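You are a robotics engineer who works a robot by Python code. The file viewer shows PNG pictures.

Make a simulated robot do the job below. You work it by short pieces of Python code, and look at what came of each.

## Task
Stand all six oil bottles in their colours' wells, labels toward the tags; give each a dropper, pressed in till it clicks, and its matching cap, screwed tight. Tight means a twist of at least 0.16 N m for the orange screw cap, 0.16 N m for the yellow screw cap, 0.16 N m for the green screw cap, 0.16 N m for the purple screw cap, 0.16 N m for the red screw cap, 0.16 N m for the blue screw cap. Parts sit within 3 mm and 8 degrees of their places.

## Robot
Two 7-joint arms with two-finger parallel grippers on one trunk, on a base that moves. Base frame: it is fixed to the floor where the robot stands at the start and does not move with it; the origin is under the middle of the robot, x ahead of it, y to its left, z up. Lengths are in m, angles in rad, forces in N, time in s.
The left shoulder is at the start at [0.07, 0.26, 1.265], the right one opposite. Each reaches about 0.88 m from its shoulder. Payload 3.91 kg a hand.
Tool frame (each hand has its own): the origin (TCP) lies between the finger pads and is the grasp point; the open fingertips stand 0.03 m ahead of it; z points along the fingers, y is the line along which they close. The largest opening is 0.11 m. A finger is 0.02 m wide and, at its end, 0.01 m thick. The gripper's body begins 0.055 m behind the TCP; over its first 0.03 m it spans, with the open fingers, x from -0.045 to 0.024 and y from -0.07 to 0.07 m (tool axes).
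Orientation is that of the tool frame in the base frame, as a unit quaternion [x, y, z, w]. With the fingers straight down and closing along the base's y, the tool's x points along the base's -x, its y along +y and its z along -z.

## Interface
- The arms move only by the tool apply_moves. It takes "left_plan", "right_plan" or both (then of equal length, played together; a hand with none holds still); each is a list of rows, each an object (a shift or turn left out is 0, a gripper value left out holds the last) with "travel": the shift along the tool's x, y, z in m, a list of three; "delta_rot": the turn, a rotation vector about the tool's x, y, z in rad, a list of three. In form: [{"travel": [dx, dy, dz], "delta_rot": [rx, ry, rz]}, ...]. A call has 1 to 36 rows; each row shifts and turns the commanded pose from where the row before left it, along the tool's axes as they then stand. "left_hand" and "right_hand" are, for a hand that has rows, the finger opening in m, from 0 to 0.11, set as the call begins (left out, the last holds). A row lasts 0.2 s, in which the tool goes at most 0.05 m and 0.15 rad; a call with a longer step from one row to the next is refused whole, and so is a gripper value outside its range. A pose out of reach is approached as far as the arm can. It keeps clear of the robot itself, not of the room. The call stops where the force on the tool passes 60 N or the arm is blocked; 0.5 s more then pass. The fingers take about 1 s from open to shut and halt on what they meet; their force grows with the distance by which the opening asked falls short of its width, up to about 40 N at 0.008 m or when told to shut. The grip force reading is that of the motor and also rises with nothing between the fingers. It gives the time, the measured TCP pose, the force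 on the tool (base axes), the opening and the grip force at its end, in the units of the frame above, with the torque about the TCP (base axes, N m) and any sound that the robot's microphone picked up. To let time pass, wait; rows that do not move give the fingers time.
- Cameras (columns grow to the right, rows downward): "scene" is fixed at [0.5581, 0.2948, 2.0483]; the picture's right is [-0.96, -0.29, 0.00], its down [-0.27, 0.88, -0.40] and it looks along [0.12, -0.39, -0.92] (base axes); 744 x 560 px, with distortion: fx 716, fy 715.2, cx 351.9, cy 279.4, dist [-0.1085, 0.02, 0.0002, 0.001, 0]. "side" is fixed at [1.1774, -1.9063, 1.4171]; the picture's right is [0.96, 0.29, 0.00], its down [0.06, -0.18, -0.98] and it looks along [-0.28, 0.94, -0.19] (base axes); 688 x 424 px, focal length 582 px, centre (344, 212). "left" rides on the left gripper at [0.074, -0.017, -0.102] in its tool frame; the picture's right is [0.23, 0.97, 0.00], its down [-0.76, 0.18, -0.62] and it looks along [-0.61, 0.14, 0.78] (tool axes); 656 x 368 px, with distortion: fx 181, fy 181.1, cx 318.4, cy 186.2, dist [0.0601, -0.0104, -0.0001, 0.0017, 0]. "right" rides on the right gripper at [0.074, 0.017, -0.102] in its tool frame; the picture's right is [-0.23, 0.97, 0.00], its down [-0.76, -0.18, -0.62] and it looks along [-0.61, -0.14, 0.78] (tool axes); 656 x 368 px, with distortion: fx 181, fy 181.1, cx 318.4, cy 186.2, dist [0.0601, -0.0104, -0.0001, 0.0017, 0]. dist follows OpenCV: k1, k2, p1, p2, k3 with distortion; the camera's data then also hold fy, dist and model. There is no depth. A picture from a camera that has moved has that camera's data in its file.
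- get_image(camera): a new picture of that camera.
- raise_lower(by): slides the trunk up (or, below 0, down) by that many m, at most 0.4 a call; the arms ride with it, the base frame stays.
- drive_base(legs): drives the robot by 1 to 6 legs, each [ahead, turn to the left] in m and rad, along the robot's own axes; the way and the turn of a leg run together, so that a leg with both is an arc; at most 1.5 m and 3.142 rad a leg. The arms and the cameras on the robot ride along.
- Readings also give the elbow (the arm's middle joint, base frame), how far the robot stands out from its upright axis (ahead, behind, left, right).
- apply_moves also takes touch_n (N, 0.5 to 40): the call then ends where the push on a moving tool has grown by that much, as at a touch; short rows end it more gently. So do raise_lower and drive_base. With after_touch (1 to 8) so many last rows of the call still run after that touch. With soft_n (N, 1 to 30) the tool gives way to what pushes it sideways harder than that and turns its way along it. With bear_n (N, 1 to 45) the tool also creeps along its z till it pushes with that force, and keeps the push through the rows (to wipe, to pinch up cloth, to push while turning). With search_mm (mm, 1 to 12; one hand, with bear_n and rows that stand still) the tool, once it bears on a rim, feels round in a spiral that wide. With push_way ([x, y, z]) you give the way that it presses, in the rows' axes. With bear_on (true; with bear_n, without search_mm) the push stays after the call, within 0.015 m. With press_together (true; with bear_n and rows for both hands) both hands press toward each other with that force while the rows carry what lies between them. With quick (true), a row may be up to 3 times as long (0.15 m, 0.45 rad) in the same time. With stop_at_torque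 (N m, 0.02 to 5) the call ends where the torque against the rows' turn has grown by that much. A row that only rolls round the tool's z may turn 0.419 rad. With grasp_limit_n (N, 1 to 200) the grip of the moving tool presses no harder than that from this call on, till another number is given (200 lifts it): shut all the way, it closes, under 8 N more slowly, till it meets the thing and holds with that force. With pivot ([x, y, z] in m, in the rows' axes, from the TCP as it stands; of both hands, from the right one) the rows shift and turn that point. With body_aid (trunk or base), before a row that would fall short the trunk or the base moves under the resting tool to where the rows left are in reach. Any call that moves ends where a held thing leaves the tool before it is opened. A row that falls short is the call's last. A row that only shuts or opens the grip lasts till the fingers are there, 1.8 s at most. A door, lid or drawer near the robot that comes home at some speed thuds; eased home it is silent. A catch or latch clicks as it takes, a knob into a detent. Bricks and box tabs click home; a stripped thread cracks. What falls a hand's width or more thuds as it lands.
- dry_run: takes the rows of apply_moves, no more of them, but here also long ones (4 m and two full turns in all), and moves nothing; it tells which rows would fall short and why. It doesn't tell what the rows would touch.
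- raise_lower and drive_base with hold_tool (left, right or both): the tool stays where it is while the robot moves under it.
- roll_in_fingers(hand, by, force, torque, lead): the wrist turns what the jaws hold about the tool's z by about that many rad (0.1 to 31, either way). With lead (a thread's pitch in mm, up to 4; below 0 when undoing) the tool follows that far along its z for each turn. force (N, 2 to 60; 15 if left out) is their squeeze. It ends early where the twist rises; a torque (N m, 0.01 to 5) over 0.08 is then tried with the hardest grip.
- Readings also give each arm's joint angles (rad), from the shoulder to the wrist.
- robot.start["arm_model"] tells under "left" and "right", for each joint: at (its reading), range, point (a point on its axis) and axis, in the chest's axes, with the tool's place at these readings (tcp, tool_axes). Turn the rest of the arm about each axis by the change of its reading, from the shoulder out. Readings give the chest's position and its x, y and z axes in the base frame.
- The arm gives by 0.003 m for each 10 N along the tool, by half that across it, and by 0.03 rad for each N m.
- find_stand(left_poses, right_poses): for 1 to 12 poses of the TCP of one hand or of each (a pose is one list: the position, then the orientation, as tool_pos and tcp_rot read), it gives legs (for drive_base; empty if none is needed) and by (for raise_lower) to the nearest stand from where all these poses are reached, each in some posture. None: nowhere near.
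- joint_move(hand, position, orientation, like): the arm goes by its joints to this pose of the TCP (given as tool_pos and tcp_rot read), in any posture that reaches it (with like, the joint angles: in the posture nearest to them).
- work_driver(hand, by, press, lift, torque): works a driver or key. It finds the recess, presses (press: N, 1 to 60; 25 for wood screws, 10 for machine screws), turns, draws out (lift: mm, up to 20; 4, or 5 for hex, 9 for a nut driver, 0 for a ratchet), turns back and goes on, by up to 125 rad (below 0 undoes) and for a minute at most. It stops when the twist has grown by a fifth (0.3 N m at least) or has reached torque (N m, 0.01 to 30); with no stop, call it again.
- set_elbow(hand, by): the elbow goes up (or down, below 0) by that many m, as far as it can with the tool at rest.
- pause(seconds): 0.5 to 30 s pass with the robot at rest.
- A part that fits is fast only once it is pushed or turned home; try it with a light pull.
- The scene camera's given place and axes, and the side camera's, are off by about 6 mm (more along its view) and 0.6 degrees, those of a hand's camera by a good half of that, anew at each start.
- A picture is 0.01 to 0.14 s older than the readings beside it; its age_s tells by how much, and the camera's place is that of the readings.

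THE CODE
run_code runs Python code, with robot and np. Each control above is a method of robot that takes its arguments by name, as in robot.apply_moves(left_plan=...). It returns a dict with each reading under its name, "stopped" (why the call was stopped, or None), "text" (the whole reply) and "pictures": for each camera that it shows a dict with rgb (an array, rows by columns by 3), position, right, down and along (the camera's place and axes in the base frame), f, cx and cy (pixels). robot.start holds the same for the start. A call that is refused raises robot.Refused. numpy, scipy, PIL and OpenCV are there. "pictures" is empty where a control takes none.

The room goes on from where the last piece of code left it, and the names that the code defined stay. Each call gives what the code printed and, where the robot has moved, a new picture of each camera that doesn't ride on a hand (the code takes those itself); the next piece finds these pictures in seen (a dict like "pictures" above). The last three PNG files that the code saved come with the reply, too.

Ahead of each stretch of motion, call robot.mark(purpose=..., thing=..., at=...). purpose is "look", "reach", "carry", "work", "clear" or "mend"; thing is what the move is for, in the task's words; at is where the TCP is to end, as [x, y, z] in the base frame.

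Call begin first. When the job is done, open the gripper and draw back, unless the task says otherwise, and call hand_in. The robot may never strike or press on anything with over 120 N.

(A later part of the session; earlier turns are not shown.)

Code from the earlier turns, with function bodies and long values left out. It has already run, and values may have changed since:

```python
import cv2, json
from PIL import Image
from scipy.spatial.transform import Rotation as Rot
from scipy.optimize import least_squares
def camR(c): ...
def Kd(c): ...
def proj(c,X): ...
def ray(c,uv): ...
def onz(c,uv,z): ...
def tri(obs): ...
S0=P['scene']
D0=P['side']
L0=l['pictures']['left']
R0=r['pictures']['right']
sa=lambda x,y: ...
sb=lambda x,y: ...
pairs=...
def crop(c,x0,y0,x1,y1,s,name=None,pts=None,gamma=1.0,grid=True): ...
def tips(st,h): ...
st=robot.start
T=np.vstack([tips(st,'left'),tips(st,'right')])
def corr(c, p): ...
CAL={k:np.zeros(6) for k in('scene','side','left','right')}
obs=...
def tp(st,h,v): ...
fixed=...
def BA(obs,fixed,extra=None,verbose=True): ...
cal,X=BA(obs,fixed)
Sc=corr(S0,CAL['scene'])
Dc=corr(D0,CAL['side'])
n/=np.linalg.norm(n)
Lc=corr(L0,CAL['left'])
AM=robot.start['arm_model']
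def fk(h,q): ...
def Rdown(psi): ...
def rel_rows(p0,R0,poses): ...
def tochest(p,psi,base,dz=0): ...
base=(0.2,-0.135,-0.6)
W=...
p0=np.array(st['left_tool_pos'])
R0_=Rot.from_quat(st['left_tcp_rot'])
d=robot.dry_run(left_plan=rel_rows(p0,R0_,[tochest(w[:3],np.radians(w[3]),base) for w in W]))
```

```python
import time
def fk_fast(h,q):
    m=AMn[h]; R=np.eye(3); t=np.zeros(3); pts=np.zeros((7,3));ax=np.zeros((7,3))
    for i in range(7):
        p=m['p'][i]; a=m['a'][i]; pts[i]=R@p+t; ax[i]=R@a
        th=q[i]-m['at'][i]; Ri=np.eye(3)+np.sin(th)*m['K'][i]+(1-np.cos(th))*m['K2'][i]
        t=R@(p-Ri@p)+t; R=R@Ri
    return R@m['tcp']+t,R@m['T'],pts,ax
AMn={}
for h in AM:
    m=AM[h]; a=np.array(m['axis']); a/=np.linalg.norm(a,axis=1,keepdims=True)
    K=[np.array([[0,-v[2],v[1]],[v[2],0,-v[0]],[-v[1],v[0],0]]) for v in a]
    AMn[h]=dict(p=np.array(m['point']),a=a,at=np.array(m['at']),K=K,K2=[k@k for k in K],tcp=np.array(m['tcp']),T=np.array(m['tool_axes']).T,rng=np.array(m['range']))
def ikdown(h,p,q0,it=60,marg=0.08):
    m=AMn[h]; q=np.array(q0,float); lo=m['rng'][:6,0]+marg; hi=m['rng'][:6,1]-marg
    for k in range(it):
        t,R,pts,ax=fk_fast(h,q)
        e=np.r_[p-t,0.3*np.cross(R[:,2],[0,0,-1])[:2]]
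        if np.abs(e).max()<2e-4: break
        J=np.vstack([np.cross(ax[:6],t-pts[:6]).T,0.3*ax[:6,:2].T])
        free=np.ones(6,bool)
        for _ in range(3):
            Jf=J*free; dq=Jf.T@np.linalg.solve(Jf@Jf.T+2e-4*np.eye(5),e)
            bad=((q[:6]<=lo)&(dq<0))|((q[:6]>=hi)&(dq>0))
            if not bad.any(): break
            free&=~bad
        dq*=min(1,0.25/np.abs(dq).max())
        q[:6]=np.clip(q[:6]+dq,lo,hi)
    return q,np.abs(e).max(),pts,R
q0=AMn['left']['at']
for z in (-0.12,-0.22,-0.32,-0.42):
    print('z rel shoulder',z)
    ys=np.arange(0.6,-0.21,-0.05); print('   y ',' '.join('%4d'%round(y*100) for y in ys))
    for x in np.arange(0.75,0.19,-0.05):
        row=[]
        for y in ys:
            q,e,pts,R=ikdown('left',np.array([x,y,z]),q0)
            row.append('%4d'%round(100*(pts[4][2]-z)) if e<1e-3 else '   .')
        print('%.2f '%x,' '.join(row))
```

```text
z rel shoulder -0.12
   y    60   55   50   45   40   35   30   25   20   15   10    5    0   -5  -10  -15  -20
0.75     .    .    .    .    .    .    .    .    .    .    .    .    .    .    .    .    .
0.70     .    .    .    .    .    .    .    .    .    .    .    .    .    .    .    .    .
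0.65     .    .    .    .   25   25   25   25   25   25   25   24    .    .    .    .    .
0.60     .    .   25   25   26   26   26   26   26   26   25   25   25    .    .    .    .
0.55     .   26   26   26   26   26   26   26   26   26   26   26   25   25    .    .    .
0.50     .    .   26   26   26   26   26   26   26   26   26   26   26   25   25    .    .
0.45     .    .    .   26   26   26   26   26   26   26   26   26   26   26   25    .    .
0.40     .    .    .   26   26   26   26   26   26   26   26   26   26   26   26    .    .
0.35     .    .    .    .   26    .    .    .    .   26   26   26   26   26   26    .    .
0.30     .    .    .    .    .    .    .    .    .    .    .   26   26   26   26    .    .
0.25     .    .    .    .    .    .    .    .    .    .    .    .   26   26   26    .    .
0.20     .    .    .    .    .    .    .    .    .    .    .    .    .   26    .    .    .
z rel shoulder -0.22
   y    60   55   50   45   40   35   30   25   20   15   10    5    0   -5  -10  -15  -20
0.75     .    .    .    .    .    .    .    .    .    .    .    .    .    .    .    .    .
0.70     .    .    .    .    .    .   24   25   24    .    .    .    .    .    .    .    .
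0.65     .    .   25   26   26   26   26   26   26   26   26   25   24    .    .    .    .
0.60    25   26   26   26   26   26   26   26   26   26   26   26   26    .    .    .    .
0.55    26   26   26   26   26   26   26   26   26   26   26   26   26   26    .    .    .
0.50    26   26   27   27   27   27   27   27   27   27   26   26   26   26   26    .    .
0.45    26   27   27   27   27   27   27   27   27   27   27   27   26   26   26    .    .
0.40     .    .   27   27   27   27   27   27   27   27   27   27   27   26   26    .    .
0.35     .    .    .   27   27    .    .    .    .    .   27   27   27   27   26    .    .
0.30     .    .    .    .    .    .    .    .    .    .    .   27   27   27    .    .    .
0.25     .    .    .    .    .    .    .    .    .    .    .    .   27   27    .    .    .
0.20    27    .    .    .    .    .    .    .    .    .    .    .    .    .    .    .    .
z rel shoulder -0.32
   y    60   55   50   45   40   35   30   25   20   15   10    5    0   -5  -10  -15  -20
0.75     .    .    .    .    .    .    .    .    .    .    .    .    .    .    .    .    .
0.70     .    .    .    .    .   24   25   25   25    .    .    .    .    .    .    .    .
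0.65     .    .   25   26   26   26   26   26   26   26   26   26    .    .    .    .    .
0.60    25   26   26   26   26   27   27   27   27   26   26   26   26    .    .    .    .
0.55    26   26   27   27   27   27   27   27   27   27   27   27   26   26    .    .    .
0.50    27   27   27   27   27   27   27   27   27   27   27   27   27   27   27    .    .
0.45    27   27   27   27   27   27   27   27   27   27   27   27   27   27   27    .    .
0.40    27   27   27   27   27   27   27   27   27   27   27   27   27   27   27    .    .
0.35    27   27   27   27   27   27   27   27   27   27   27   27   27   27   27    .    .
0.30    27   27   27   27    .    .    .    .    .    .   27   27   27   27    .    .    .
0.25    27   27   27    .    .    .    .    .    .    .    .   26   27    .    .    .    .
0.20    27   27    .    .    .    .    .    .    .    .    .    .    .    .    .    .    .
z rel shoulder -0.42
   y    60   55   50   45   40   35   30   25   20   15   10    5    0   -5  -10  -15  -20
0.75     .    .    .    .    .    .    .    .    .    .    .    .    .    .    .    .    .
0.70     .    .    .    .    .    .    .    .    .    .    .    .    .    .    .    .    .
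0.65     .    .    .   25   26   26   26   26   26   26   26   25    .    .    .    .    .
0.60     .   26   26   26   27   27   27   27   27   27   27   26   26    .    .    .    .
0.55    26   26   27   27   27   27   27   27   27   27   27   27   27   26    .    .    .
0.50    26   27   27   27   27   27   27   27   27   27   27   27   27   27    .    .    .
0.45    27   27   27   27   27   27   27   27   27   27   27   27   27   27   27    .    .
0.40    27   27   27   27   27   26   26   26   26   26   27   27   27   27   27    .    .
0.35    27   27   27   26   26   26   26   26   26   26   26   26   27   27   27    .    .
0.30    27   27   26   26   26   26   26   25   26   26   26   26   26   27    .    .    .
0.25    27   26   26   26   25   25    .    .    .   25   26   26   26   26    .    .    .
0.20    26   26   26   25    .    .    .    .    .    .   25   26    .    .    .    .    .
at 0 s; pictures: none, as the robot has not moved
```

```python
need=[(0.595,-0.01,1.0),(0.595,-0.01,.95),(0.633,-0.088,1.0),(0.915,-0.186,1.03),(0.915,-0.186,.95),(0.88,.105,1.03),(0.88,.105,.95),(0.645,-0.28,.92),(0.645,-0.28,.98),(0.65,-0.167,.98),(0.662,0.06,.98),(0.76,0.065,.92)]
def bestmarg(h,p):
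    best=-1;qb=None
    q=AMn[h]['at']
    for mg in (0.02,0.08,0.15,0.22,0.3):
        q,e,pts,R=ikdown(h,p,q,marg=mg,it=40)
        if e>5e-4: break
        best=mg;qb=q
    return best,qb
t0=time.time();res=[]
for h,sg,cands in (('left',1,[(sx,sy,th) for sx in(.34,.37,.40,.43) for sy in(.18,.12,.05,-.05,-.15,-.22) for th in(-.3,-.6)]),
                   ('right',-1,[(sx,sy,th) for sx in(.37,.40) for sy in(-.22,-.26) for th in(.3,.5)])):
  for sx,sy,th in cands:
    for dz in (0.04,0.1,0.15):
        off=Rot.from_euler('z',th).apply([.07,.26*sg,0]); b=(sx-off[0],sy-off[1],th)
        db=b[0]*.9814+b[1]*.1917
        if db>0.215: continue
        ms=[]
        for w in need:
            p,_=tochest(w,0,b,dz); p[2]-=1.264
            ms.append(bestmarg(h,p)[0])
            if ms[-1]<0: break
        if min(ms)>0: res.append((min(ms),np.mean(ms),h,np.round(b,3),dz,(sx,sy),round(db,3),ms))
res.sort(key=lambda r:(-r[0],-r[1]))
for r_ in res[:25]: print(r_)
print(time.time()-t0)
```

```text
(0.3, np.float64(0.29999999999999993), 'left', array([ 0.196, -0.178, -0.3  ]), 0.1, (0.34, 0.05), np.float64(0.159), [0.3, 0.3, 0.3, 0.3, 0.3, 0.3, 0.3, 0.3, 0.3, 0.3, 0.3, 0.3])
(0.3, np.float64(0.29999999999999993), 'left', array([ 0.135, -0.125, -0.6  ]), 0.1, (0.34, 0.05), np.float64(0.109), [0.3, 0.3, 0.3, 0.3, 0.3, 0.3, 0.3, 0.3, 0.3, 0.3, 0.3, 0.3])
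(0.3, np.float64(0.29999999999999993), 'left', array([ 0.196, -0.278, -0.3  ]), 0.1, (0.34, -0.05), np.float64(0.139), [0.3, 0.3, 0.3, 0.3, 0.3, 0.3, 0.3, 0.3, 0.3, 0.3, 0.3, 0.3])
(0.3, np.float64(0.29999999999999993), 'left', array([ 0.196, -0.278, -0.3  ]), 0.15, (0.34, -0.05), np.float64(0.139), [0.3, 0.3, 0.3, 0.3, 0.3, 0.3, 0.3, 0.3, 0.3, 0.3, 0.3, 0.3])
(0.3, np.float64(0.29999999999999993), 'left', array([ 0.135, -0.225, -0.6  ]), 0.1, (0.34, -0.05), np.float64(0.09), [0.3, 0.3, 0.3, 0.3, 0.3, 0.3, 0.3, 0.3, 0.3, 0.3, 0.3, 0.3])
(0.3, np.float64(0.29999999999999993), 'left', array([ 0.135, -0.225, -0.6  ]), 0.15, (0.34, -0.05), np.float64(0.09), [0.3, 0.3, 0.3, 0.3, 0.3, 0.3, 0.3, 0.3, 0.3, 0.3, 0.3, 0.3])
(0.3, np.float64(0.29999999999999993), 'left', array([ 0.196, -0.378, -0.3  ]), 0.04, (0.34, -0.15), np.float64(0.12), [0.3, 0.3, 0.3, 0.3, 0.3, 0.3, 0.3, 0.3, 0.3, 0.3, 0.3, 0.3])
(0.3, np.float64(0.29999999999999993), 'left', array([ 0.196, -0.378, -0.3  ]), 0.1, (0.34, -0.15), np.float64(0.12), [0.3, 0.3, 0.3, 0.3, 0.3, 0.3, 0.3, 0.3, 0.3, 0.3, 0.3, 0.3])
(0.3, np.float64(0.29999999999999993), 'left', array([ 0.196, -0.378, -0.3  ]), 0.15, (0.34, -0.15), np.float64(0.12), [0.3, 0.3, 0.3, 0.3, 0.3, 0.3, 0.3, 0.3, 0.3, 0.3, 0.3, 0.3])
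(0.3, np.float64(0.29999999999999993), 'left', array([ 0.135, -0.325, -0.6  ]), 0.04, (0.34, -0.15), np.float64(0.071), [0.3, 0.3, 0.3, 0.3, 0.3, 0.3, 0.3, 0.3, 0.3, 0.3, 0.3, 0.3])
(0.3, np.float64(0.29999999999999993), 'left', array([ 0.135, -0.325, -0.6  ]), 0.1, (0.34, -0.15), np.float64(0.071), [0.3, 0.3, 0.3, 0.3, 0.3, 0.3, 0.3, 0.3, 0.3, 0.3, 0.3, 0.3])
(0.3, np.float64(0.29999999999999993), 'left', array([ 0.135, -0.325, -0.6  ]), 0.15, (0.34, -0.15), np.float64(0.071), [0.3, 0.3, 0.3, 0.3, 0.3, 0.3, 0.3, 0.3, 0.3, 0.3, 0.3, 0.3])
(0.3, np.float64(0.29999999999999993), 'left', array([ 0.196, -0.448, -0.3  ]), 0.04, (0.34, -0.22), np.float64(0.107), [0.3, 0.3, 0.3, 0.3, 0.3, 0.3, 0.3, 0.3, 0.3, 0.3, 0.3, 0.3])
(0.3, np.float64(0.29999999999999993), 'left', array([ 0.196, -0.448, -0.3  ]), 0.1, (0.34, -0.22), np.float64(0.107), [0.3, 0.3, 0.3, 0.3, 0.3, 0.3, 0.3, 0.3, 0.3, 0.3, 0.3, 0.3])
(0.3, np.float64(0.29999999999999993), 'left', array([ 0.135, -0.395, -0.6  ]), 0.04, (0.34, -0.22), np.float64(0.057), [0.3, 0.3, 0.3, 0.3, 0.3, 0.3, 0.3, 0.3, 0.3, 0.3, 0.3, 0.3])
(0.3, np.float64(0.29999999999999993), 'left', array([ 0.135, -0.395, -0.6  ]), 0.1, (0.34, -0.22), np.float64(0.057), [0.3, 0.3, 0.3, 0.3, 0.3, 0.3, 0.3, 0.3, 0.3, 0.3, 0.3, 0.3])
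(0.3, np.float64(0.29999999999999993), 'left', array([ 0.135, -0.395, -0.6  ]), 0.15, (0.34, -0.22), np.float64(0.057), [0.3, 0.3, 0.3, 0.3, 0.3, 0.3, 0.3, 0.3, 0.3, 0.3, 0.3, 0.3])
(0.3, np.float64(0.29999999999999993), 'left', array([ 0.226, -0.178, -0.3  ]), 0.1, (0.37, 0.05), np.float64(0.188), [0.3, 0.3, 0.3, 0.3, 0.3, 0.3, 0.3, 0.3, 0.3, 0.3, 0.3, 0.3])
(0.3, np.float64(0.29999999999999993), 'left', array([ 0.226, -0.178, -0.3  ]), 0.15, (0.37, 0.05), np.float64(0.188), [0.3, 0.3, 0.3, 0.3, 0.3, 0.3, 0.3, 0.3, 0.3, 0.3, 0.3, 0.3])
(0.3, np.float64(0.29999999999999993), 'left', array([ 0.165, -0.125, -0.6  ]), 0.1, (0.37, 0.05), np.float64(0.138), [0.3, 0.3, 0.3, 0.3, 0.3, 0.3, 0.3, 0.3, 0.3, 0.3, 0.3, 0.3])
(0.3, np.float64(0.29999999999999993), 'left', array([ 0.165, -0.125, -0.6  ]), 0.15, (0.37, 0.05), np.float64(0.138), [0.3, 0.3, 0.3, 0.3, 0.3, 0.3, 0.3, 0.3, 0.3, 0.3, 0.3, 0.3])
(0.3, np.float64(0.29999999999999993), 'left', array([ 0.226, -0.278, -0.3  ]), 0.15, (0.37, -0.05), np.float64(0.169), [0.3, 0.3, 0.3, 0.3, 0.3, 0.3, 0.3, 0.3, 0.3, 0.3, 0.3, 0.3])
(0.3, np.float64(0.29999999999999993), 'left', array([ 0.165, -0.225, -0.6  ]), 0.15, (0.37, -0.05), np.float64(0.119), [0.3, 0.3, 0.3, 0.3, 0.3, 0.3, 0.3, 0.3, 0.3, 0.3, 0.3, 0.3])
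(0.3, np.float64(0.29999999999999993), 'left', array([ 0.226, -0.378, -0.3  ]), 0.1, (0.37, -0.15), np.float64(0.15), [0.3, 0.3, 0.3, 0.3, 0.3, 0.3, 0.3, 0.3, 0.3, 0.3, 0.3, 0.3])
(0.3, np.float64(0.29999999999999993), 'left', array([ 0.226, -0.378, -0.3  ]), 0.15, (0.37, -0.15), np.float64(0.15), [0.3, 0.3, 0.3, 0.3, 0.3, 0.3, 0.3, 0.3, 0.3, 0.3, 0.3, 0.3])
10.553630352020264
at 0 s; pictures: none, as the robot has not moved
```

```python
base=(0.17,-0.165,-0.6);dz=0.11
def yawrange(w,base,dz,h='left'):
    p,_=tochest(w,0,base,dz); p[2]-=1.264
    q,e,pts,R=ikdown(h,p,AMn[h]['at'],marg=0.2)
    psi=np.arctan2(-R[1,0],-R[0,0])+base[2]
    el=Rot.from_euler('z',base[2]).apply(pts[3])+[base[0],base[1],1.264+dz]
    return np.degrees(psi+(-3.0-q[6])),np.degrees(psi+(3.0-q[6])),q,el,e
for w in need:
    a=yawrange(w,base,dz); print(w,'%.0f %.0f'%a[:2],a[2],a[3],'%.4f'%a[4])
W=[(0.72,-0.05,1.1,0),(0.595,-0.01,1.0,15),(0.595,-0.01,.955,15),(0.7,-0.05,1.04,90),(0.915,-0.186,1.02,7),(0.915,-0.186,.95,7),(0.915,-0.186,1.02,97),(0.915,-0.186,1.02,187),(0.88,.105,1.02,187),(0.88,.105,.95,97),(0.88,.105,.95,7),(0.645,-0.28,.93,7),(0.65,-0.167,.98,7)]
d=robot.dry_run(left_plan=rel_rows(p0,R0_,[tochest(w[:3],np.radians(w[3]),base,dz) for w in W]));print(d['text'])
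crop(S0,275,270,420,435,8,'a.png',gamma=.6);
crop(D0,330,222,405,280,14,'b.png',gamma=.5);
crop(L0,215,165,310,215,12,'c.png',gamma=.6);
```

```text
(0.595, -0.01, 1.0) 3 347 [ 1.6473  1.0956 -2.3656  2.3133 -0.9687 -0.3657 -2.6848] [0.7186 0.1706 1.3667] 0.0280
(0.595, -0.01, 0.95) 3 346 [ 1.4893  1.053  -2.3656  2.3133 -0.8817 -0.5538 -2.6848] [0.7222 0.1579 1.3353] 0.0104
(0.633, -0.088, 1.0) -13 331 [ 1.7236  0.8217 -2.3656  2.3133 -0.9669 -0.3451 -2.6848] [0.7486 0.0723 1.3939] 0.0047
(0.915, -0.186, 1.03) 31 374 [ 1.6637  0.5519 -2.2106  1.0687 -1.0738  0.3431 -2.6848] [ 0.7515 -0.0328  1.3868] 0.0000
(0.915, -0.186, 0.95) 32 376 [ 1.4908  0.4918 -2.2169  0.9055 -0.9617  0.3401 -2.6848] [ 0.7459 -0.0536  1.3279] 0.0000
(0.88, 0.105, 1.03) 52 396 [ 1.8478  1.2284 -2.3122  1.433  -1.1063  0.1545 -2.6848] [0.6941 0.2143 1.3946] 0.0000
(0.88, 0.105, 0.95) 51 394 [ 1.5965  1.1542 -2.3068  1.3246 -0.8752  0.17   -2.6848] [0.7087 0.1897 1.3577] 0.0000
(0.645, -0.28, 0.92) -16 328 [ 1.4787  0.3386 -2.1742  1.7569 -0.9583 -0.1957 -2.6848] [ 0.7309 -0.1103  1.323 ] 0.0000
(0.645, -0.28, 0.98) -21 323 [ 1.6072  0.3628 -2.1435  1.8841 -1.0241 -0.1316 -2.6848] [ 0.7365 -0.1041  1.3706] 0.0000
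(0.65, -0.167, 0.98) -16 328 [ 1.6101  0.6502 -2.198   2.1327 -1.0278 -0.2793 -2.6848] [0.7541 0.004  1.3684] 0.0000
(0.662, 0.06, 0.98) 21 365 [ 1.7238  1.3909 -2.3648  2.2502 -1.0268 -0.3637 -2.6848] [0.658  0.2628 1.3658] 0.0000
(0.76, 0.065, 0.92) 35 379 [ 1.5485  1.2396 -2.326   1.7996 -0.8089 -0.1669 -2.6848] [0.6911 0.2184 1.3496] 0.0000
left hand would fall short: row 5, 6, 7, 11, 12 (row 5: joint 3, 7 at its end (1 is at the shoulder); short by 0.024 m and 0.14 rad; another posture of the arm reaches the last pose; with body_aid the robot looks for a place from which the rows are in reach)
at 0 s; pictures: scene, side, a.png, b.png, c.png
```

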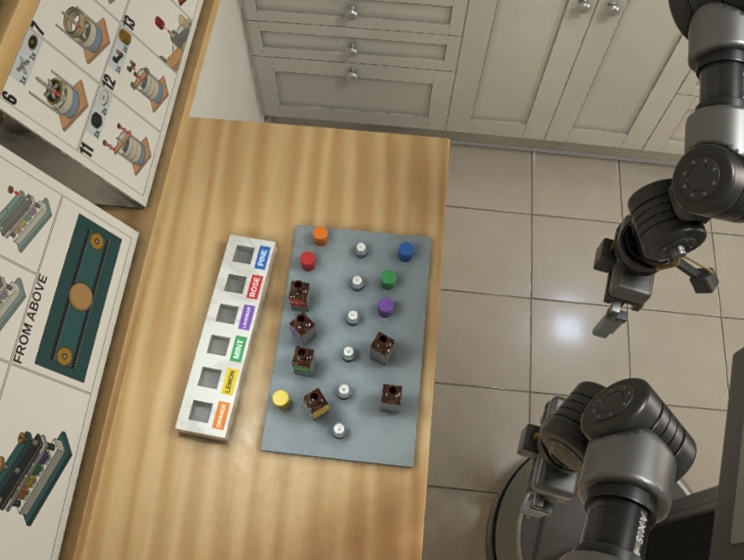

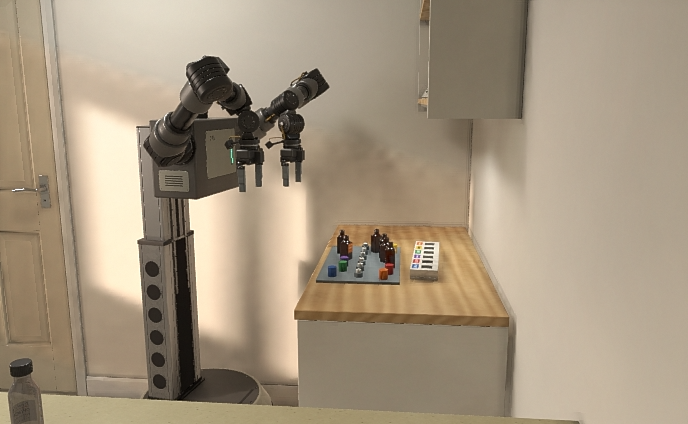

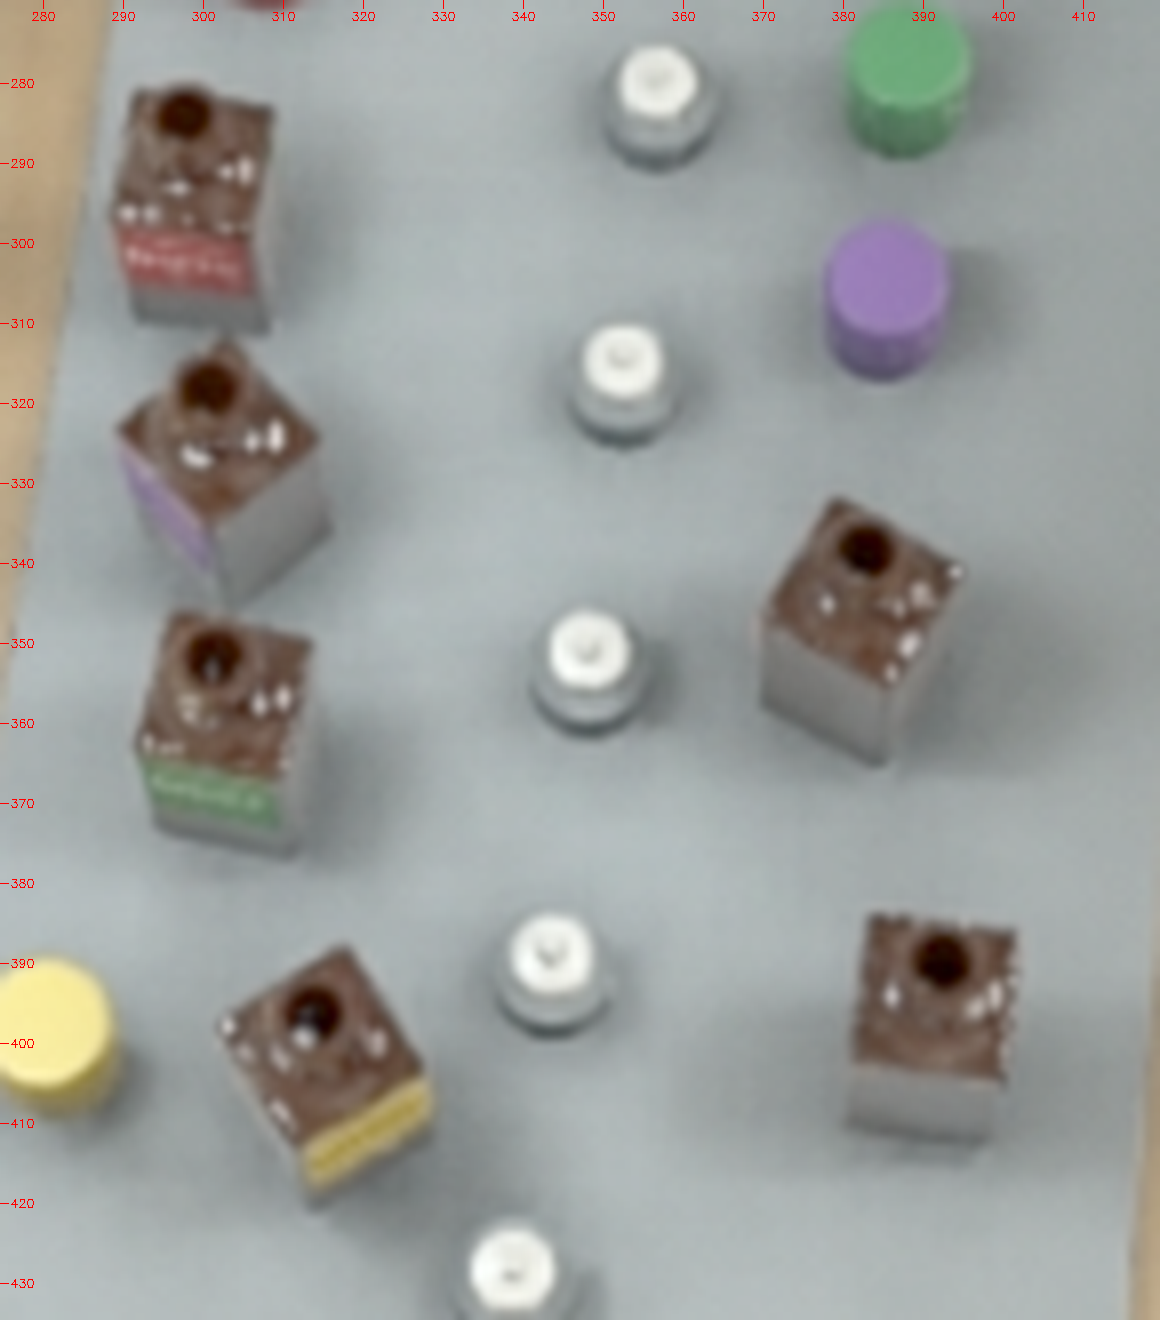

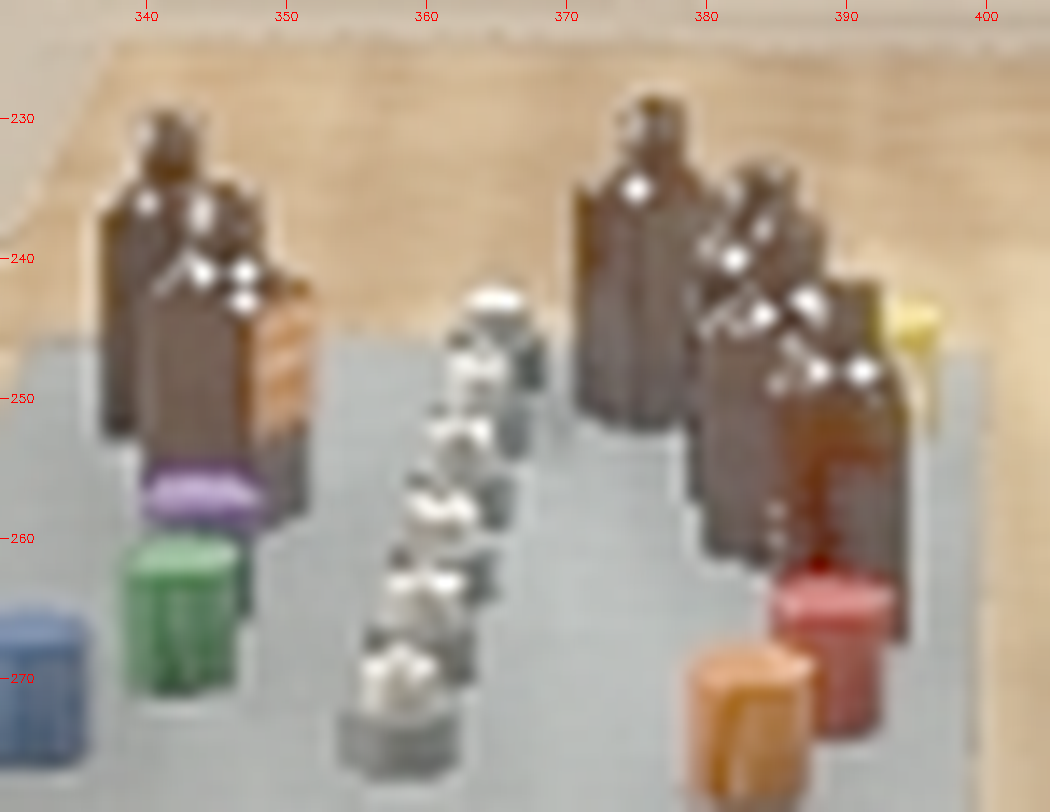

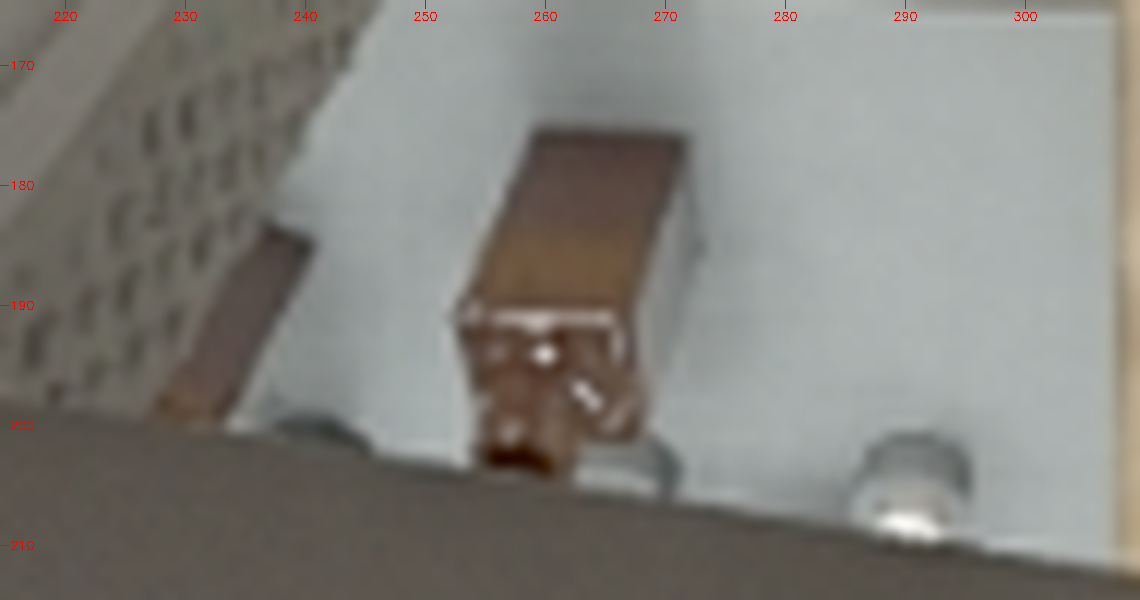

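```python
_ik=ikdown
def ikdown(h,p,q0,it=60,marg=0.08):
    m=AMn[h]; q=np.array(q0,float); q[:6]=np.clip(q[:6],m['rng'][:6,0]+marg,m['rng'][:6,1]-marg)
    return _ik(h,p,q,it,marg)
def bestmarg(h,p):
    best=-1;qb=None
    q=AMn[h]['at']
    for mg in (0.02,0.06,0.1,0.15,0.2,0.25,0.3):
        q,e,pts,R=ikdown(h,p,q,marg=mg,it=40)
        if e>5e-4: break
        best=mg;qb=q
    return best,qb
t0=time.time();res=[]
for h,sg,cands in (('left',1,[(sx,sy,th) for sx in(.31,.33,.35,.37) for sy in(.1,.05,0,-.05,-.1,-.15) for th in(-.45,-.75)]),):
  for sx,sy,th in cands:
    for dz in (0.08,0.12,0.15):
        off=Rot.from_euler('z',th).apply([.07,.26*sg,0]); b=(sx-off[0],sy-off[1],th)
        db=b[0]*.9814+b[1]*.1917
        if db>0.215: continue
        ms=[]
        for w in need:
            p,_=tochest(w,0,b,dz); p[2]-=1.264
            ms.append(bestmarg(h,p)[0])
            if ms[-1]<0: break
        if min(ms)>0: res.append((min(ms),round(float(np.mean(ms)),3),h,np.round(b,3),dz,(sx,sy),ms))
res.sort(key=lambda r:(-r[0],-r[1]))
for r_ in res[:20]: print(r_)
print(time.time()-t0)
sc=lambda x,y:np.array([275+(x+.5)/8-.5,270+(y+.5)/8-.5])
tops={'red':[(134,90),(275,106),(252,240),(111,222)],'purple':[(226,338),(322,437),(213,522),(117,428)],'green':[(172,610),(315,638),(283,782),(137,752)],
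'yellow':[(346,942),(430,1070),(298,1150),(214,1020)],'orange':[(836,496),(965,566),(895,692),(762,622)],'blue':[(868,912),(1019,929),(1003,1077),(851,1060)]}
BT={}
for k,v in tops.items():
    Q=onz(Sc,[sc(*p) for p in v],0.944); c=Q.mean(0); e=np.roll(Q,-1,0)-Q
    a=np.angle(np.mean(np.exp(4j*np.arctan2(e[:,1],e[:,0]))))/4
    BT[k]=(c,np.degrees(a)); print(k,c,np.degrees(a),np.linalg.norm(e,axis=1))
wells={'blue':[(307,160),(379,168),(362,238),(288,229)],'red':[(275,275),(349,283),(331,355),(255,347)],'purple':[(241,395),(316,403),(298,477),(222,468)],
'green':[(206,519),(282,527),(263,604),(186,594)],'yellow':[(170,647),(248,656),(228,735),(149,725)],'orange':[(133,780),(212,789),(191,871),(112,860)]}
WL={}
for k,v in wells.items():
    Q=onz(Sc,[sa(*p) for p in v],0.9095); c=Q.mean(0); e=np.roll(Q,-1,0)-Q
    a=np.angle(np.mean(np.exp(4j*np.arctan2(e[:,1],e[:,0]))))/4
    WL[k]=c; print(k,c,np.degrees(a),np.linalg.norm(e,axis=1))
```

```text
(0.3, 0.3, 'left', array([ 0.082, -0.293, -0.75 ]), 0.12, (0.31, -0.15), [0.3, 0.3, 0.3, 0.3, 0.3, 0.3, 0.3, 0.3, 0.3, 0.3, 0.3, 0.3])
(0.3, 0.3, 'left', array([ 0.154, -0.354, -0.45 ]), 0.15, (0.33, -0.15), [0.3, 0.3, 0.3, 0.3, 0.3, 0.3, 0.3, 0.3, 0.3, 0.3, 0.3, 0.3])
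(0.3, 0.3, 'left', array([ 0.102, -0.293, -0.75 ]), 0.15, (0.33, -0.15), [0.3, 0.3, 0.3, 0.3, 0.3, 0.3, 0.3, 0.3, 0.3, 0.3, 0.3, 0.3])
(0.25, 0.296, 'left', array([ 0.082, -0.243, -0.75 ]), 0.12, (0.31, -0.1), [0.25, 0.3, 0.3, 0.3, 0.3, 0.3, 0.3, 0.3, 0.3, 0.3, 0.3, 0.3])
(0.25, 0.296, 'left', array([ 0.154, -0.304, -0.45 ]), 0.15, (0.33, -0.1), [0.25, 0.3, 0.3, 0.3, 0.3, 0.3, 0.3, 0.3, 0.3, 0.3, 0.3, 0.3])
(0.25, 0.296, 'left', array([ 0.102, -0.243, -0.75 ]), 0.15, (0.33, -0.1), [0.25, 0.3, 0.3, 0.3, 0.3, 0.3, 0.3, 0.3, 0.3, 0.3, 0.3, 0.3])
(0.25, 0.296, 'left', array([ 0.154, -0.354, -0.45 ]), 0.12, (0.33, -0.15), [0.25, 0.3, 0.3, 0.3, 0.3, 0.3, 0.3, 0.3, 0.3, 0.3, 0.3, 0.3])
(0.25, 0.296, 'left', array([ 0.102, -0.293, -0.75 ]), 0.12, (0.33, -0.15), [0.25, 0.3, 0.3, 0.3, 0.3, 0.3, 0.3, 0.3, 0.3, 0.3, 0.3, 0.3])
(0.25, 0.296, 'left', array([ 0.174, -0.354, -0.45 ]), 0.15, (0.35, -0.15), [0.25, 0.3, 0.3, 0.3, 0.3, 0.3, 0.3, 0.3, 0.3, 0.3, 0.3, 0.3])
(0.25, 0.283, 'left', array([ 0.134, -0.354, -0.45 ]), 0.08, (0.31, -0.15), [0.25, 0.3, 0.25, 0.3, 0.3, 0.25, 0.25, 0.3, 0.3, 0.3, 0.3, 0.3])
(0.2, 0.292, 'left', array([ 0.102, -0.193, -0.75 ]), 0.15, (0.33, -0.05), [0.2, 0.3, 0.3, 0.3, 0.3, 0.3, 0.3, 0.3, 0.3, 0.3, 0.3, 0.3])
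(0.2, 0.287, 'left', array([ 0.134, -0.304, -0.45 ]), 0.12, (0.31, -0.1), [0.25, 0.3, 0.3, 0.3, 0.2, 0.3, 0.3, 0.3, 0.3, 0.3, 0.3, 0.3])
(0.2, 0.287, 'left', array([ 0.154, -0.254, -0.45 ]), 0.15, (0.33, -0.05), [0.2, 0.3, 0.3, 0.3, 0.25, 0.3, 0.3, 0.3, 0.3, 0.3, 0.3, 0.3])
(0.2, 0.287, 'left', array([ 0.154, -0.304, -0.45 ]), 0.12, (0.33, -0.1), [0.2, 0.3, 0.25, 0.3, 0.3, 0.3, 0.3, 0.3, 0.3, 0.3, 0.3, 0.3])
(0.2, 0.287, 'left', array([ 0.102, -0.243, -0.75 ]), 0.12, (0.33, -0.1), [0.2, 0.3, 0.25, 0.3, 0.3, 0.3, 0.3, 0.3, 0.3, 0.3, 0.3, 0.3])
(0.2, 0.287, 'left', array([ 0.174, -0.304, -0.45 ]), 0.15, (0.35, -0.1), [0.2, 0.3, 0.25, 0.3, 0.3, 0.3, 0.3, 0.3, 0.3, 0.3, 0.3, 0.3])
(0.2, 0.287, 'left', array([ 0.122, -0.243, -0.75 ]), 0.15, (0.35, -0.1), [0.2, 0.3, 0.25, 0.3, 0.3, 0.3, 0.3, 0.3, 0.3, 0.3, 0.3, 0.3])
(0.2, 0.283, 'left', array([ 0.174, -0.354, -0.45 ]), 0.12, (0.35, -0.15), [0.2, 0.3, 0.2, 0.3, 0.3, 0.3, 0.3, 0.3, 0.3, 0.3, 0.3, 0.3])
(0.2, 0.283, 'left', array([ 0.122, -0.293, -0.75 ]), 0.12, (0.35, -0.15), [0.2, 0.3, 0.2, 0.3, 0.3, 0.3, 0.3, 0.3, 0.3, 0.3, 0.3, 0.3])
(0.2, 0.283, 'left', array([ 0.194, -0.354, -0.45 ]), 0.15, (0.37, -0.15), [0.2, 0.3, 0.2, 0.3, 0.3, 0.3, 0.3, 0.3, 0.3, 0.3, 0.3, 0.3])
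29.024528980255127
red [ 0.7951 -0.1362  0.944 ] 9.862492127422305 [0.0304 0.0311 0.0301 0.0307]
purple [ 0.7702 -0.0808  0.944 ] -30.171164167006246 [0.0301 0.0289 0.0292 0.0298]
green [ 0.7502 -0.0269  0.944 ] 5.834413882145076 [0.03   0.0312 0.0304 0.031 ]
yellow [0.7086 0.0364 0.944 ] -40.142129808231346 [0.0313 0.0305 0.0315 0.0305]
orange [ 0.6326 -0.0862  0.944 ] -12.177115897782894 [0.0304 0.0308 0.0308 0.0314]
blue [ 0.5954 -0.0096  0.944 ] 10.240778127096936 [0.0303 0.0305 0.0302 0.0306]
blue [ 0.9206 -0.1861  0.9095] 8.712428325772251 [0.0331 0.0353 0.0338 0.035 ]
red [ 0.9135 -0.1287  0.9095] 8.969330691137477 [0.0334 0.035  0.034  0.0352]
purple [ 0.9067 -0.0711  0.9095] 9.198369134455502 [0.0333 0.0347 0.0335 0.0344]
green [ 0.9002 -0.0134  0.9095] 9.019159551233562 [0.0331 0.0349 0.0334 0.0342]
yellow [0.8936 0.0443 0.9095] 8.895533468085157 [0.0335 0.0346 0.0337 0.0343]
orange [0.887  0.1021 0.9095] 8.889473084578212 [0.0333 0.0348 0.0332 0.034 ]
at 0 s; pictures: none, as the robot has not moved
```

```python
print(onz(Sc,[(450,143),(680,163),(270,122)],0.0))
W=[(0.72,-0.2,1.08,50),(0.795,-0.136,1.02,100),(0.795,-0.136,.95,100),(0.795,-0.136,1.0,100),(0.913,-0.129,1.0,187),(0.913,-0.129,.945,187),(0.913,-0.129,1.02,187),
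(0.75,-0.027,1.02,96),(0.75,-0.027,.95,96),(0.709,0.036,1.02,140),(0.709,0.036,.95,140),(0.887,.102,1.03,187),(0.887,.102,.945,187),(0.887,.102,1.03,277),
(0.633,-0.086,1.02,258),(0.633,-0.086,.95,258),(0.633,-0.086,1.02,258),(0.887,.102,1.0,97),(0.887,.102,.945,97),(0.887,.102,1.02,97),(0.595,-0.01,1.02,100),(0.595,-0.01,.95,100),(0.595,-0.01,1.02,100),
(0.92,-0.186,1.02,277),(0.92,-0.186,.945,277),(0.92,-0.186,1.03,187),(0.645,-0.28,.98,187),(0.645,-0.28,.92,187),(0.65,-0.167,.98,187),(0.662,0.06,.92,187)]
for base,dz in (((0.165,-0.36,-0.45),.135),((0.19,-0.38,-0.3),.135),((0.125,-0.29,-0.73),.135),((0.145,-0.33,-0.55),.12)):
    d=robot.dry_run(left_plan=rel_rows(p0,R0_,[tochest(w[:3],np.radians(w[3]),base,dz) for w in W[:16]]));print(base,d['text'])
    d=robot.dry_run(left_plan=rel_rows(p0,R0_,[tochest(w[:3],np.radians(w[3]),base,dz) for w in W[:1]+W[17:]]));print(base,d['text'])
    for w in need:
        a=yawrange(w,base,dz); print('  ',w,'%.0f %.0f'%a[:2],a[2][:6],a[3],'%.4f'%a[4])
```

```text
[[ 0.6776 -1.1775  0.    ]
 [-0.1087 -1.3429  0.    ]
 [ 1.3043 -1.0789  0.    ]]
(0.165, -0.36, -0.45) every row is in reach
(0.165, -0.36, -0.45) every row is in reach
   (0.595, -0.01, 1.0) 42 386 [ 1.7481  1.6114 -2.3656  2.2344 -1.0647 -0.3709] [0.5149 0.1808 1.3784] 0.0000
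   (0.595, -0.01, 0.95) 46 390 [ 1.4996  1.4978 -2.3656  2.1214 -0.7866 -0.4149] [0.5473 0.1617 1.3735] 0.0000
   (0.633, -0.088, 1.0) 26 370 [ 1.6958  1.2858 -2.3578  2.2141 -0.9897 -0.35  ] [0.6125 0.1092 1.3932] 0.0000
   (0.915, -0.186, 1.03) 48 391 [ 1.619   0.6839 -2.227   1.0331 -1.0325  0.3381] [ 0.7153 -0.0925  1.3951] 0.0000
   (0.915, -0.186, 0.95) 49 393 [ 1.4308  0.6061 -2.2288  0.8441 -0.9057  0.3662] [ 0.7134 -0.1189  1.335 ] 0.0002
   (0.88, 0.105, 1.03) 78 422 [ 1.6324  1.0991 -2.3656  0.859  -0.9821  0.4791] [0.6565 0.0549 1.3888] 0.0002
   (0.88, 0.105, 0.95) 72 416 [ 1.3513  0.997  -2.3589  0.6867 -0.7398  0.594 ] [0.6664 0.0265 1.3289] 0.0001
   (0.645, -0.28, 0.92) 4 347 [ 1.4082  0.6449 -2.2201  1.9321 -0.8934 -0.3676] [ 0.7105 -0.1039  1.3293] 0.0000
   (0.645, -0.28, 0.98) -3 341 [ 1.5524  0.6735 -2.2114  2.0775 -0.9882 -0.3121] [ 0.7151 -0.0962  1.3749] 0.0001
   (0.65, -0.167, 0.98) 14 358 [ 1.5781  1.0107 -2.2809  2.1403 -0.9482 -0.3531] [0.6741 0.0252 1.3805] 0.0000
   (0.662, 0.06, 0.98) 61 405 [ 1.7575  1.6213 -2.3654  1.8728 -0.9865 -0.18  ] [0.5118 0.1823 1.3778] 0.0000
   (0.76, 0.065, 0.92) 61 405 [ 1.4691  1.2778 -2.3656  1.4151 -0.6816  0.0916] [0.6104 0.1092 1.3639] 0.0000
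(0.19, -0.38, -0.3) every row is in reach
(0.19, -0.38, -0.3) every row is in reach
   (0.595, -0.01, 1.0) 41 385 [ 1.7146  1.4144 -2.3647  2.221  -1.0125 -0.3571] [0.522  0.1774 1.3887] 0.0000
   (0.595, -0.01, 0.95) 46 389 [ 1.5181  1.3343 -2.3647  2.1078 -0.8063 -0.4043] [0.5444 0.1625 1.3712] 0.0000
   (0.633, -0.088, 1.0) 26 370 [ 1.6564  1.1178 -2.3092  2.1937 -0.9875 -0.334 ] [0.6101 0.1081 1.3942] 0.0000
   (0.915, -0.186, 1.03) 49 393 [ 1.6017  0.5058 -2.2171  0.9713 -1.0413  0.3628] [ 0.7094 -0.099   1.391 ] 0.0001
   (0.915, -0.186, 0.95) 52 395 [ 1.4211  0.4241 -2.2332  0.7566 -0.9328  0.3938] [ 0.7056 -0.1274  1.3273] 0.0002
   (0.88, 0.105, 1.03) 80 424 [ 1.5854  0.9206 -2.3078  0.7919 -1.0135  0.4916] [0.655  0.0492 1.3819] 0.0001
   (0.88, 0.105, 0.95) 77 420 [ 1.3397  0.8109 -2.3234  0.5712 -0.819   0.614 ] [0.663  0.0168 1.315 ] 0.0001
   (0.645, -0.28, 0.92) 5 349 [ 1.4066  0.5031 -2.205   1.9033 -0.9232 -0.3543] [ 0.7019 -0.0979  1.3248] 0.0000
   (0.645, -0.28, 0.98) -2 342 [ 1.5444  0.5252 -2.1876  2.0485 -1.0053 -0.2954] [ 0.7075 -0.092   1.3722] 0.0000
   (0.65, -0.167, 0.98) 15 359 [ 1.5646  0.8563 -2.2478  2.1161 -0.9659 -0.3366] [0.6675 0.0273 1.378 ] 0.0002
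   (0.662, 0.06, 0.98) 59 403 [ 1.7128  1.4246 -2.3654  1.8628 -0.9326 -0.1562] [0.5187 0.1792 1.388 ] 0.0000
   (0.76, 0.065, 0.92) 63 407 [ 1.4492  1.1275 -2.3003  1.3851 -0.7335  0.086 ] [0.6029 0.1121 1.3564] 0.0000
(0.125, -0.29, -0.73) every row is in reach
(0.125, -0.29, -0.73) every row is in reach
   (0.595, -0.01, 1.0) 38 382 [ 1.7994  1.9155 -2.3374  2.2802 -1.1838 -0.4098] [0.5191 0.1945 1.3539] 0.0000
   (0.595, -0.01, 0.95) 43 387 [ 1.4195  1.7095 -2.3656  2.165  -0.709  -0.4517] [0.5772 0.1614 1.3818] 0.0000
   (0.633, -0.088, 1.0) 22 366 [ 1.7266  1.551  -2.3656  2.2511 -1.0448 -0.3826] [0.6265 0.1174 1.3817] 0.0002
   (0.915, -0.186, 1.03) 44 388 [ 1.656   0.961  -2.2632  1.0989 -1.0216  0.313 ] [ 0.7249 -0.0798  1.3995] 0.0000
   (0.915, -0.186, 0.95) 43 387 [ 1.438   0.8791 -2.2539  0.9372 -0.8505  0.3564] [ 0.7247 -0.107   1.3453] 0.0001
   (0.88, 0.105, 1.03) 78 422 [ 1.7335  1.4227 -2.3656  0.952  -1.0439  0.3712] [0.6575 0.0806 1.3897] 0.0000
   (0.88, 0.105, 0.95) 65 408 [ 1.3395  1.302  -2.3656  0.8602 -0.654   0.5326] [0.6742 0.0495 1.3497] 0.0000
   (0.645, -0.28, 0.92) -1 343 [ 1.4135  0.8501 -2.2468  1.946  -0.8417 -0.3643] [ 0.7244 -0.1171  1.338 ] 0.0000
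   (0.645, -0.28, 0.98) -7 337 [ 1.5717  0.8931 -2.2496  2.0901 -0.9601 -0.3161] [ 0.7278 -0.105   1.3798] 0.0002
   (0.65, -0.167, 0.98) 10 354 [ 1.6162  1.2328 -2.3477  2.1681 -0.9226 -0.373 ] [0.6933 0.0198 1.384 ] 0.0000
   (0.662, 0.06, 0.98) 61 405 [ 1.9498  2.0084 -2.3274  1.9064 -1.2307 -0.2818] [0.4944 0.2013 1.3275] 0.0000
   (0.76, 0.065, 0.92) 57 401 [ 1.4255  1.5383 -2.3656  1.4857 -0.6322  0.0638] [0.6249 0.1184 1.3723] 0.0000
(0.145, -0.33, -0.55) every row is in reach
(0.145, -0.33, -0.55) every row is in reach
   (0.595, -0.01, 1.0) 38 381 [ 1.8548  1.7244 -2.3616  2.2831 -1.1978 -0.3591] [0.5132 0.192  1.3527] 0.0000
   (0.595, -0.01, 0.95) 43 386 [ 1.5586  1.5947 -2.3656  2.1716 -0.8595 -0.4203] [0.549  0.1718 1.3618] 0.0001
   (0.633, -0.088, 1.0) 22 366 [ 1.7671  1.371  -2.3654  2.2515 -1.0575 -0.3323] [0.6163 0.1162 1.3812] 0.0000
   (0.915, -0.186, 1.03) 47 390 [ 1.6573  0.7694 -2.2386  1.0482 -1.0566  0.3448] [ 0.7156 -0.0863  1.3899] 0.0000
   (0.915, -0.186, 0.95) 47 391 [ 1.4644  0.6984 -2.2353  0.8824 -0.9177  0.369 ] [ 0.7151 -0.1108  1.3327] 0.0000
   (0.88, 0.105, 1.03) 78 422 [ 1.7076  1.2097 -2.3656  0.9043 -1.0446  0.433 ] [0.6541 0.0693 1.3831] 0.0000
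   (0.88, 0.105, 0.95) 70 414 [ 1.4139  1.1187 -2.3656  0.7862 -0.7642  0.5458] [0.6661 0.0438 1.3333] 0.0001
   (0.645, -0.28, 0.92) 0 344 [ 1.4484  0.713  -2.2223  1.9559 -0.905  -0.3422] [ 0.714  -0.1052  1.3285] 0.0000
   (0.645, -0.28, 0.98) -6 338 [ 1.5963  0.7443 -2.2137  2.0935 -1.0032 -0.2797] [ 0.7169 -0.0961  1.373 ] 0.0000
   (0.65, -0.167, 0.98) 11 355 [ 1.6352  1.082  -2.2972  2.1698 -0.9768 -0.3309] [0.6791 0.0269 1.3763] 0.0000
   (0.662, 0.06, 0.98) 59 403 [ 1.9011  1.7645 -2.3656  1.9124 -1.1434 -0.2121] [0.5013 0.1972 1.3464] 0.0000
   (0.76, 0.065, 0.92) 60 404 [ 1.5231  1.3887 -2.3656  1.469  -0.731   0.067 ] [0.6086 0.1229 1.3577] 0.0000
at 0 s; pictures: scene, side
```

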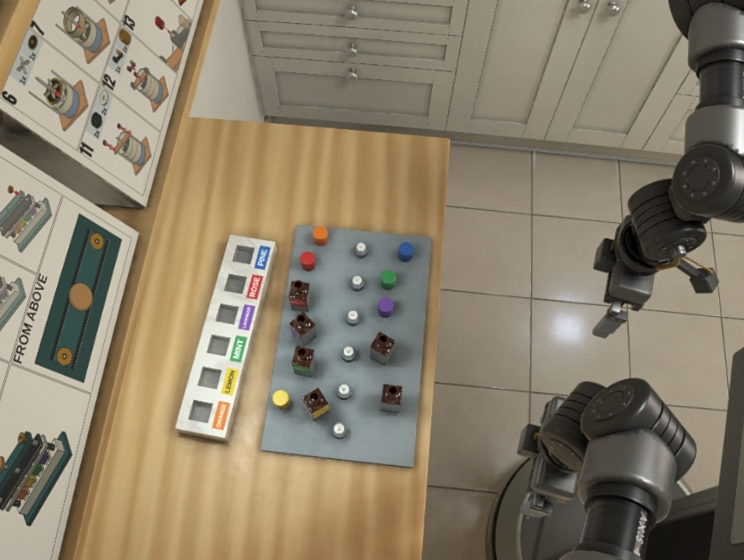

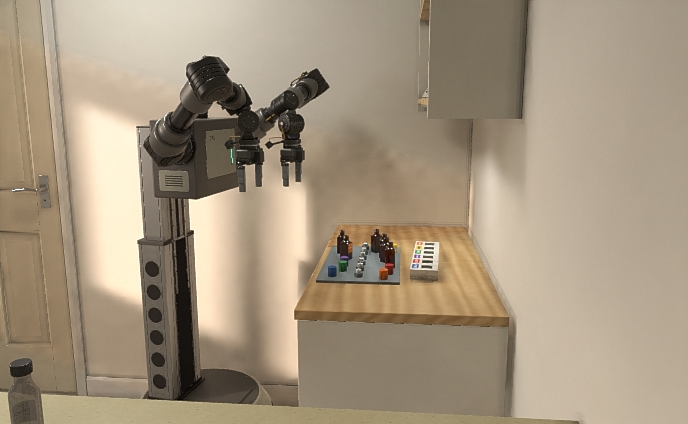

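```python
LOG=[]
def show(s,h='left'):
    R=Rot.from_quat(s[h+'_tcp_rot']); M=R.as_matrix()
    print('t %.1f pos'%s['time'],np.array(s[h+'_tool_pos']),'psi %.1f tilt'%(np.degrees(np.arctan2(-M[1,0],-M[0,0]))%360),np.degrees(M[:2,2]).round(2),'F',s[h+'_force'],'T',s[h+'_torque'],'w',s[h+'_gripper_width'],'f',s[h+'_finger_force'],'stop',s['stopped'])
    known=('time','left_','right_','trunk travel','robot x','stands out','chest ')
    for ln in s['text'].split('\n'):
        if not ln.startswith(known): print('   >',ln)
def upd(s,pr=True):
    global ST
    ST=s; LOG.append({k:v for k,v in s.items() if k!='pictures'})
    if pr: show(s)
    return s
robot.mark(purpose='reach',thing='oil bottles',at=[0.534,-0.454,1.143])
s=upd(robot.drive_base(legs=[[0,-1.113],[0.373,0],[0,0.613]]))
print(s['robot x, y, heading'])
if not s['stopped']:
    s=upd(robot.raise_lower(by=0.125,hold_tool='left'))
print(s['text'])
PICS=[]
def snap(tag,cam='left'):
    c=dict(robot.get_image(camera=cam)['pictures'][cam]); c['tag']=tag; c['cam']=cam
    c['tcp']=np.array(ST['left_tool_pos']); c['R']=Rot.from_quat(ST['left_tcp_rot']); c['w']=ST['left_gripper_width']
    PICS.append(c); 
    if cam=='left':
        print('pic',len(PICS)-1,tag,'cam in tool',c['R'].inv().apply(c['position']-c['tcp'])*1000,c['R'].inv().apply(c['along']))
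    return c
c=snap('stand'); crop(c,0,0,656,260,2,'a.png');
```

```text
t 7.0 pos [ 0.5376 -0.4588  1.1423] psi 331.4 tilt [0. 0.] F [-0.8, -0.3, -0.7] T [0.0, 0.01, -0.01] w 0.1101 f 0.1 stop None
[0.1707, -0.3376, -0.495]
t 9.6 pos [ 0.5377 -0.4592  1.1418] psi 331.4 tilt [0. 0.] F [-0.6, -0.7, 0.4] T [-0.01, -0.01, -0.03] w 0.1101 f 0.0 stop None
time: 9.6
left_tool_pos: [0.5377, -0.4592, 1.1418]
left_tcp_rot: [0.247, 0.969, 0.0, 0.0]
left_force: [-0.6, -0.7, 0.4]
left_torque: [-0.01, -0.01, -0.03]
left_gripper_width: 0.1101
left_finger_force: 0.0
left_joint angles: [1.918, 0.124, -1.943, 2.199, -1.108, 0.096, -2.679]
left_elbow: [0.6823, -0.3012, 1.5087]
right_tool_pos: [0.3786, -0.6649, 1.2843]
right_tcp_rot: [0.247, 0.969, 0.0, 0.001]
right_force: [0.1, -0.1, -0.4]
right_torque: [0.01, 0.02, -0.02]
right_gripper_width: 0.11
right_finger_force: 0.0
right_joint angles: [2.246, 0.541, -1.717, 2.51, -1.206, 0.499, -2.691]
right_elbow: [0.2615, -0.875, 1.5991]
trunk travel left (down, up): [-0.901, 0.039]
robot x, y, heading: [0.1707, -0.3376, -0.495]
stands out: [0.506, 0.284, 0.357, 0.499]
chest position: [0.1711, -0.3391, 1.3909]
chest axes: [[0.8781, -0.4785, -0.0002], [0.4785, 0.8781, 0.0001], [0.0001, -0.0002, 1.0]]
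pic 0 stand cam in tool [  72.2458  -17.0666 -100.5   ] [-0.6072  0.1437  0.7815]
at 10 s; pictures: scene, side, a.png
```

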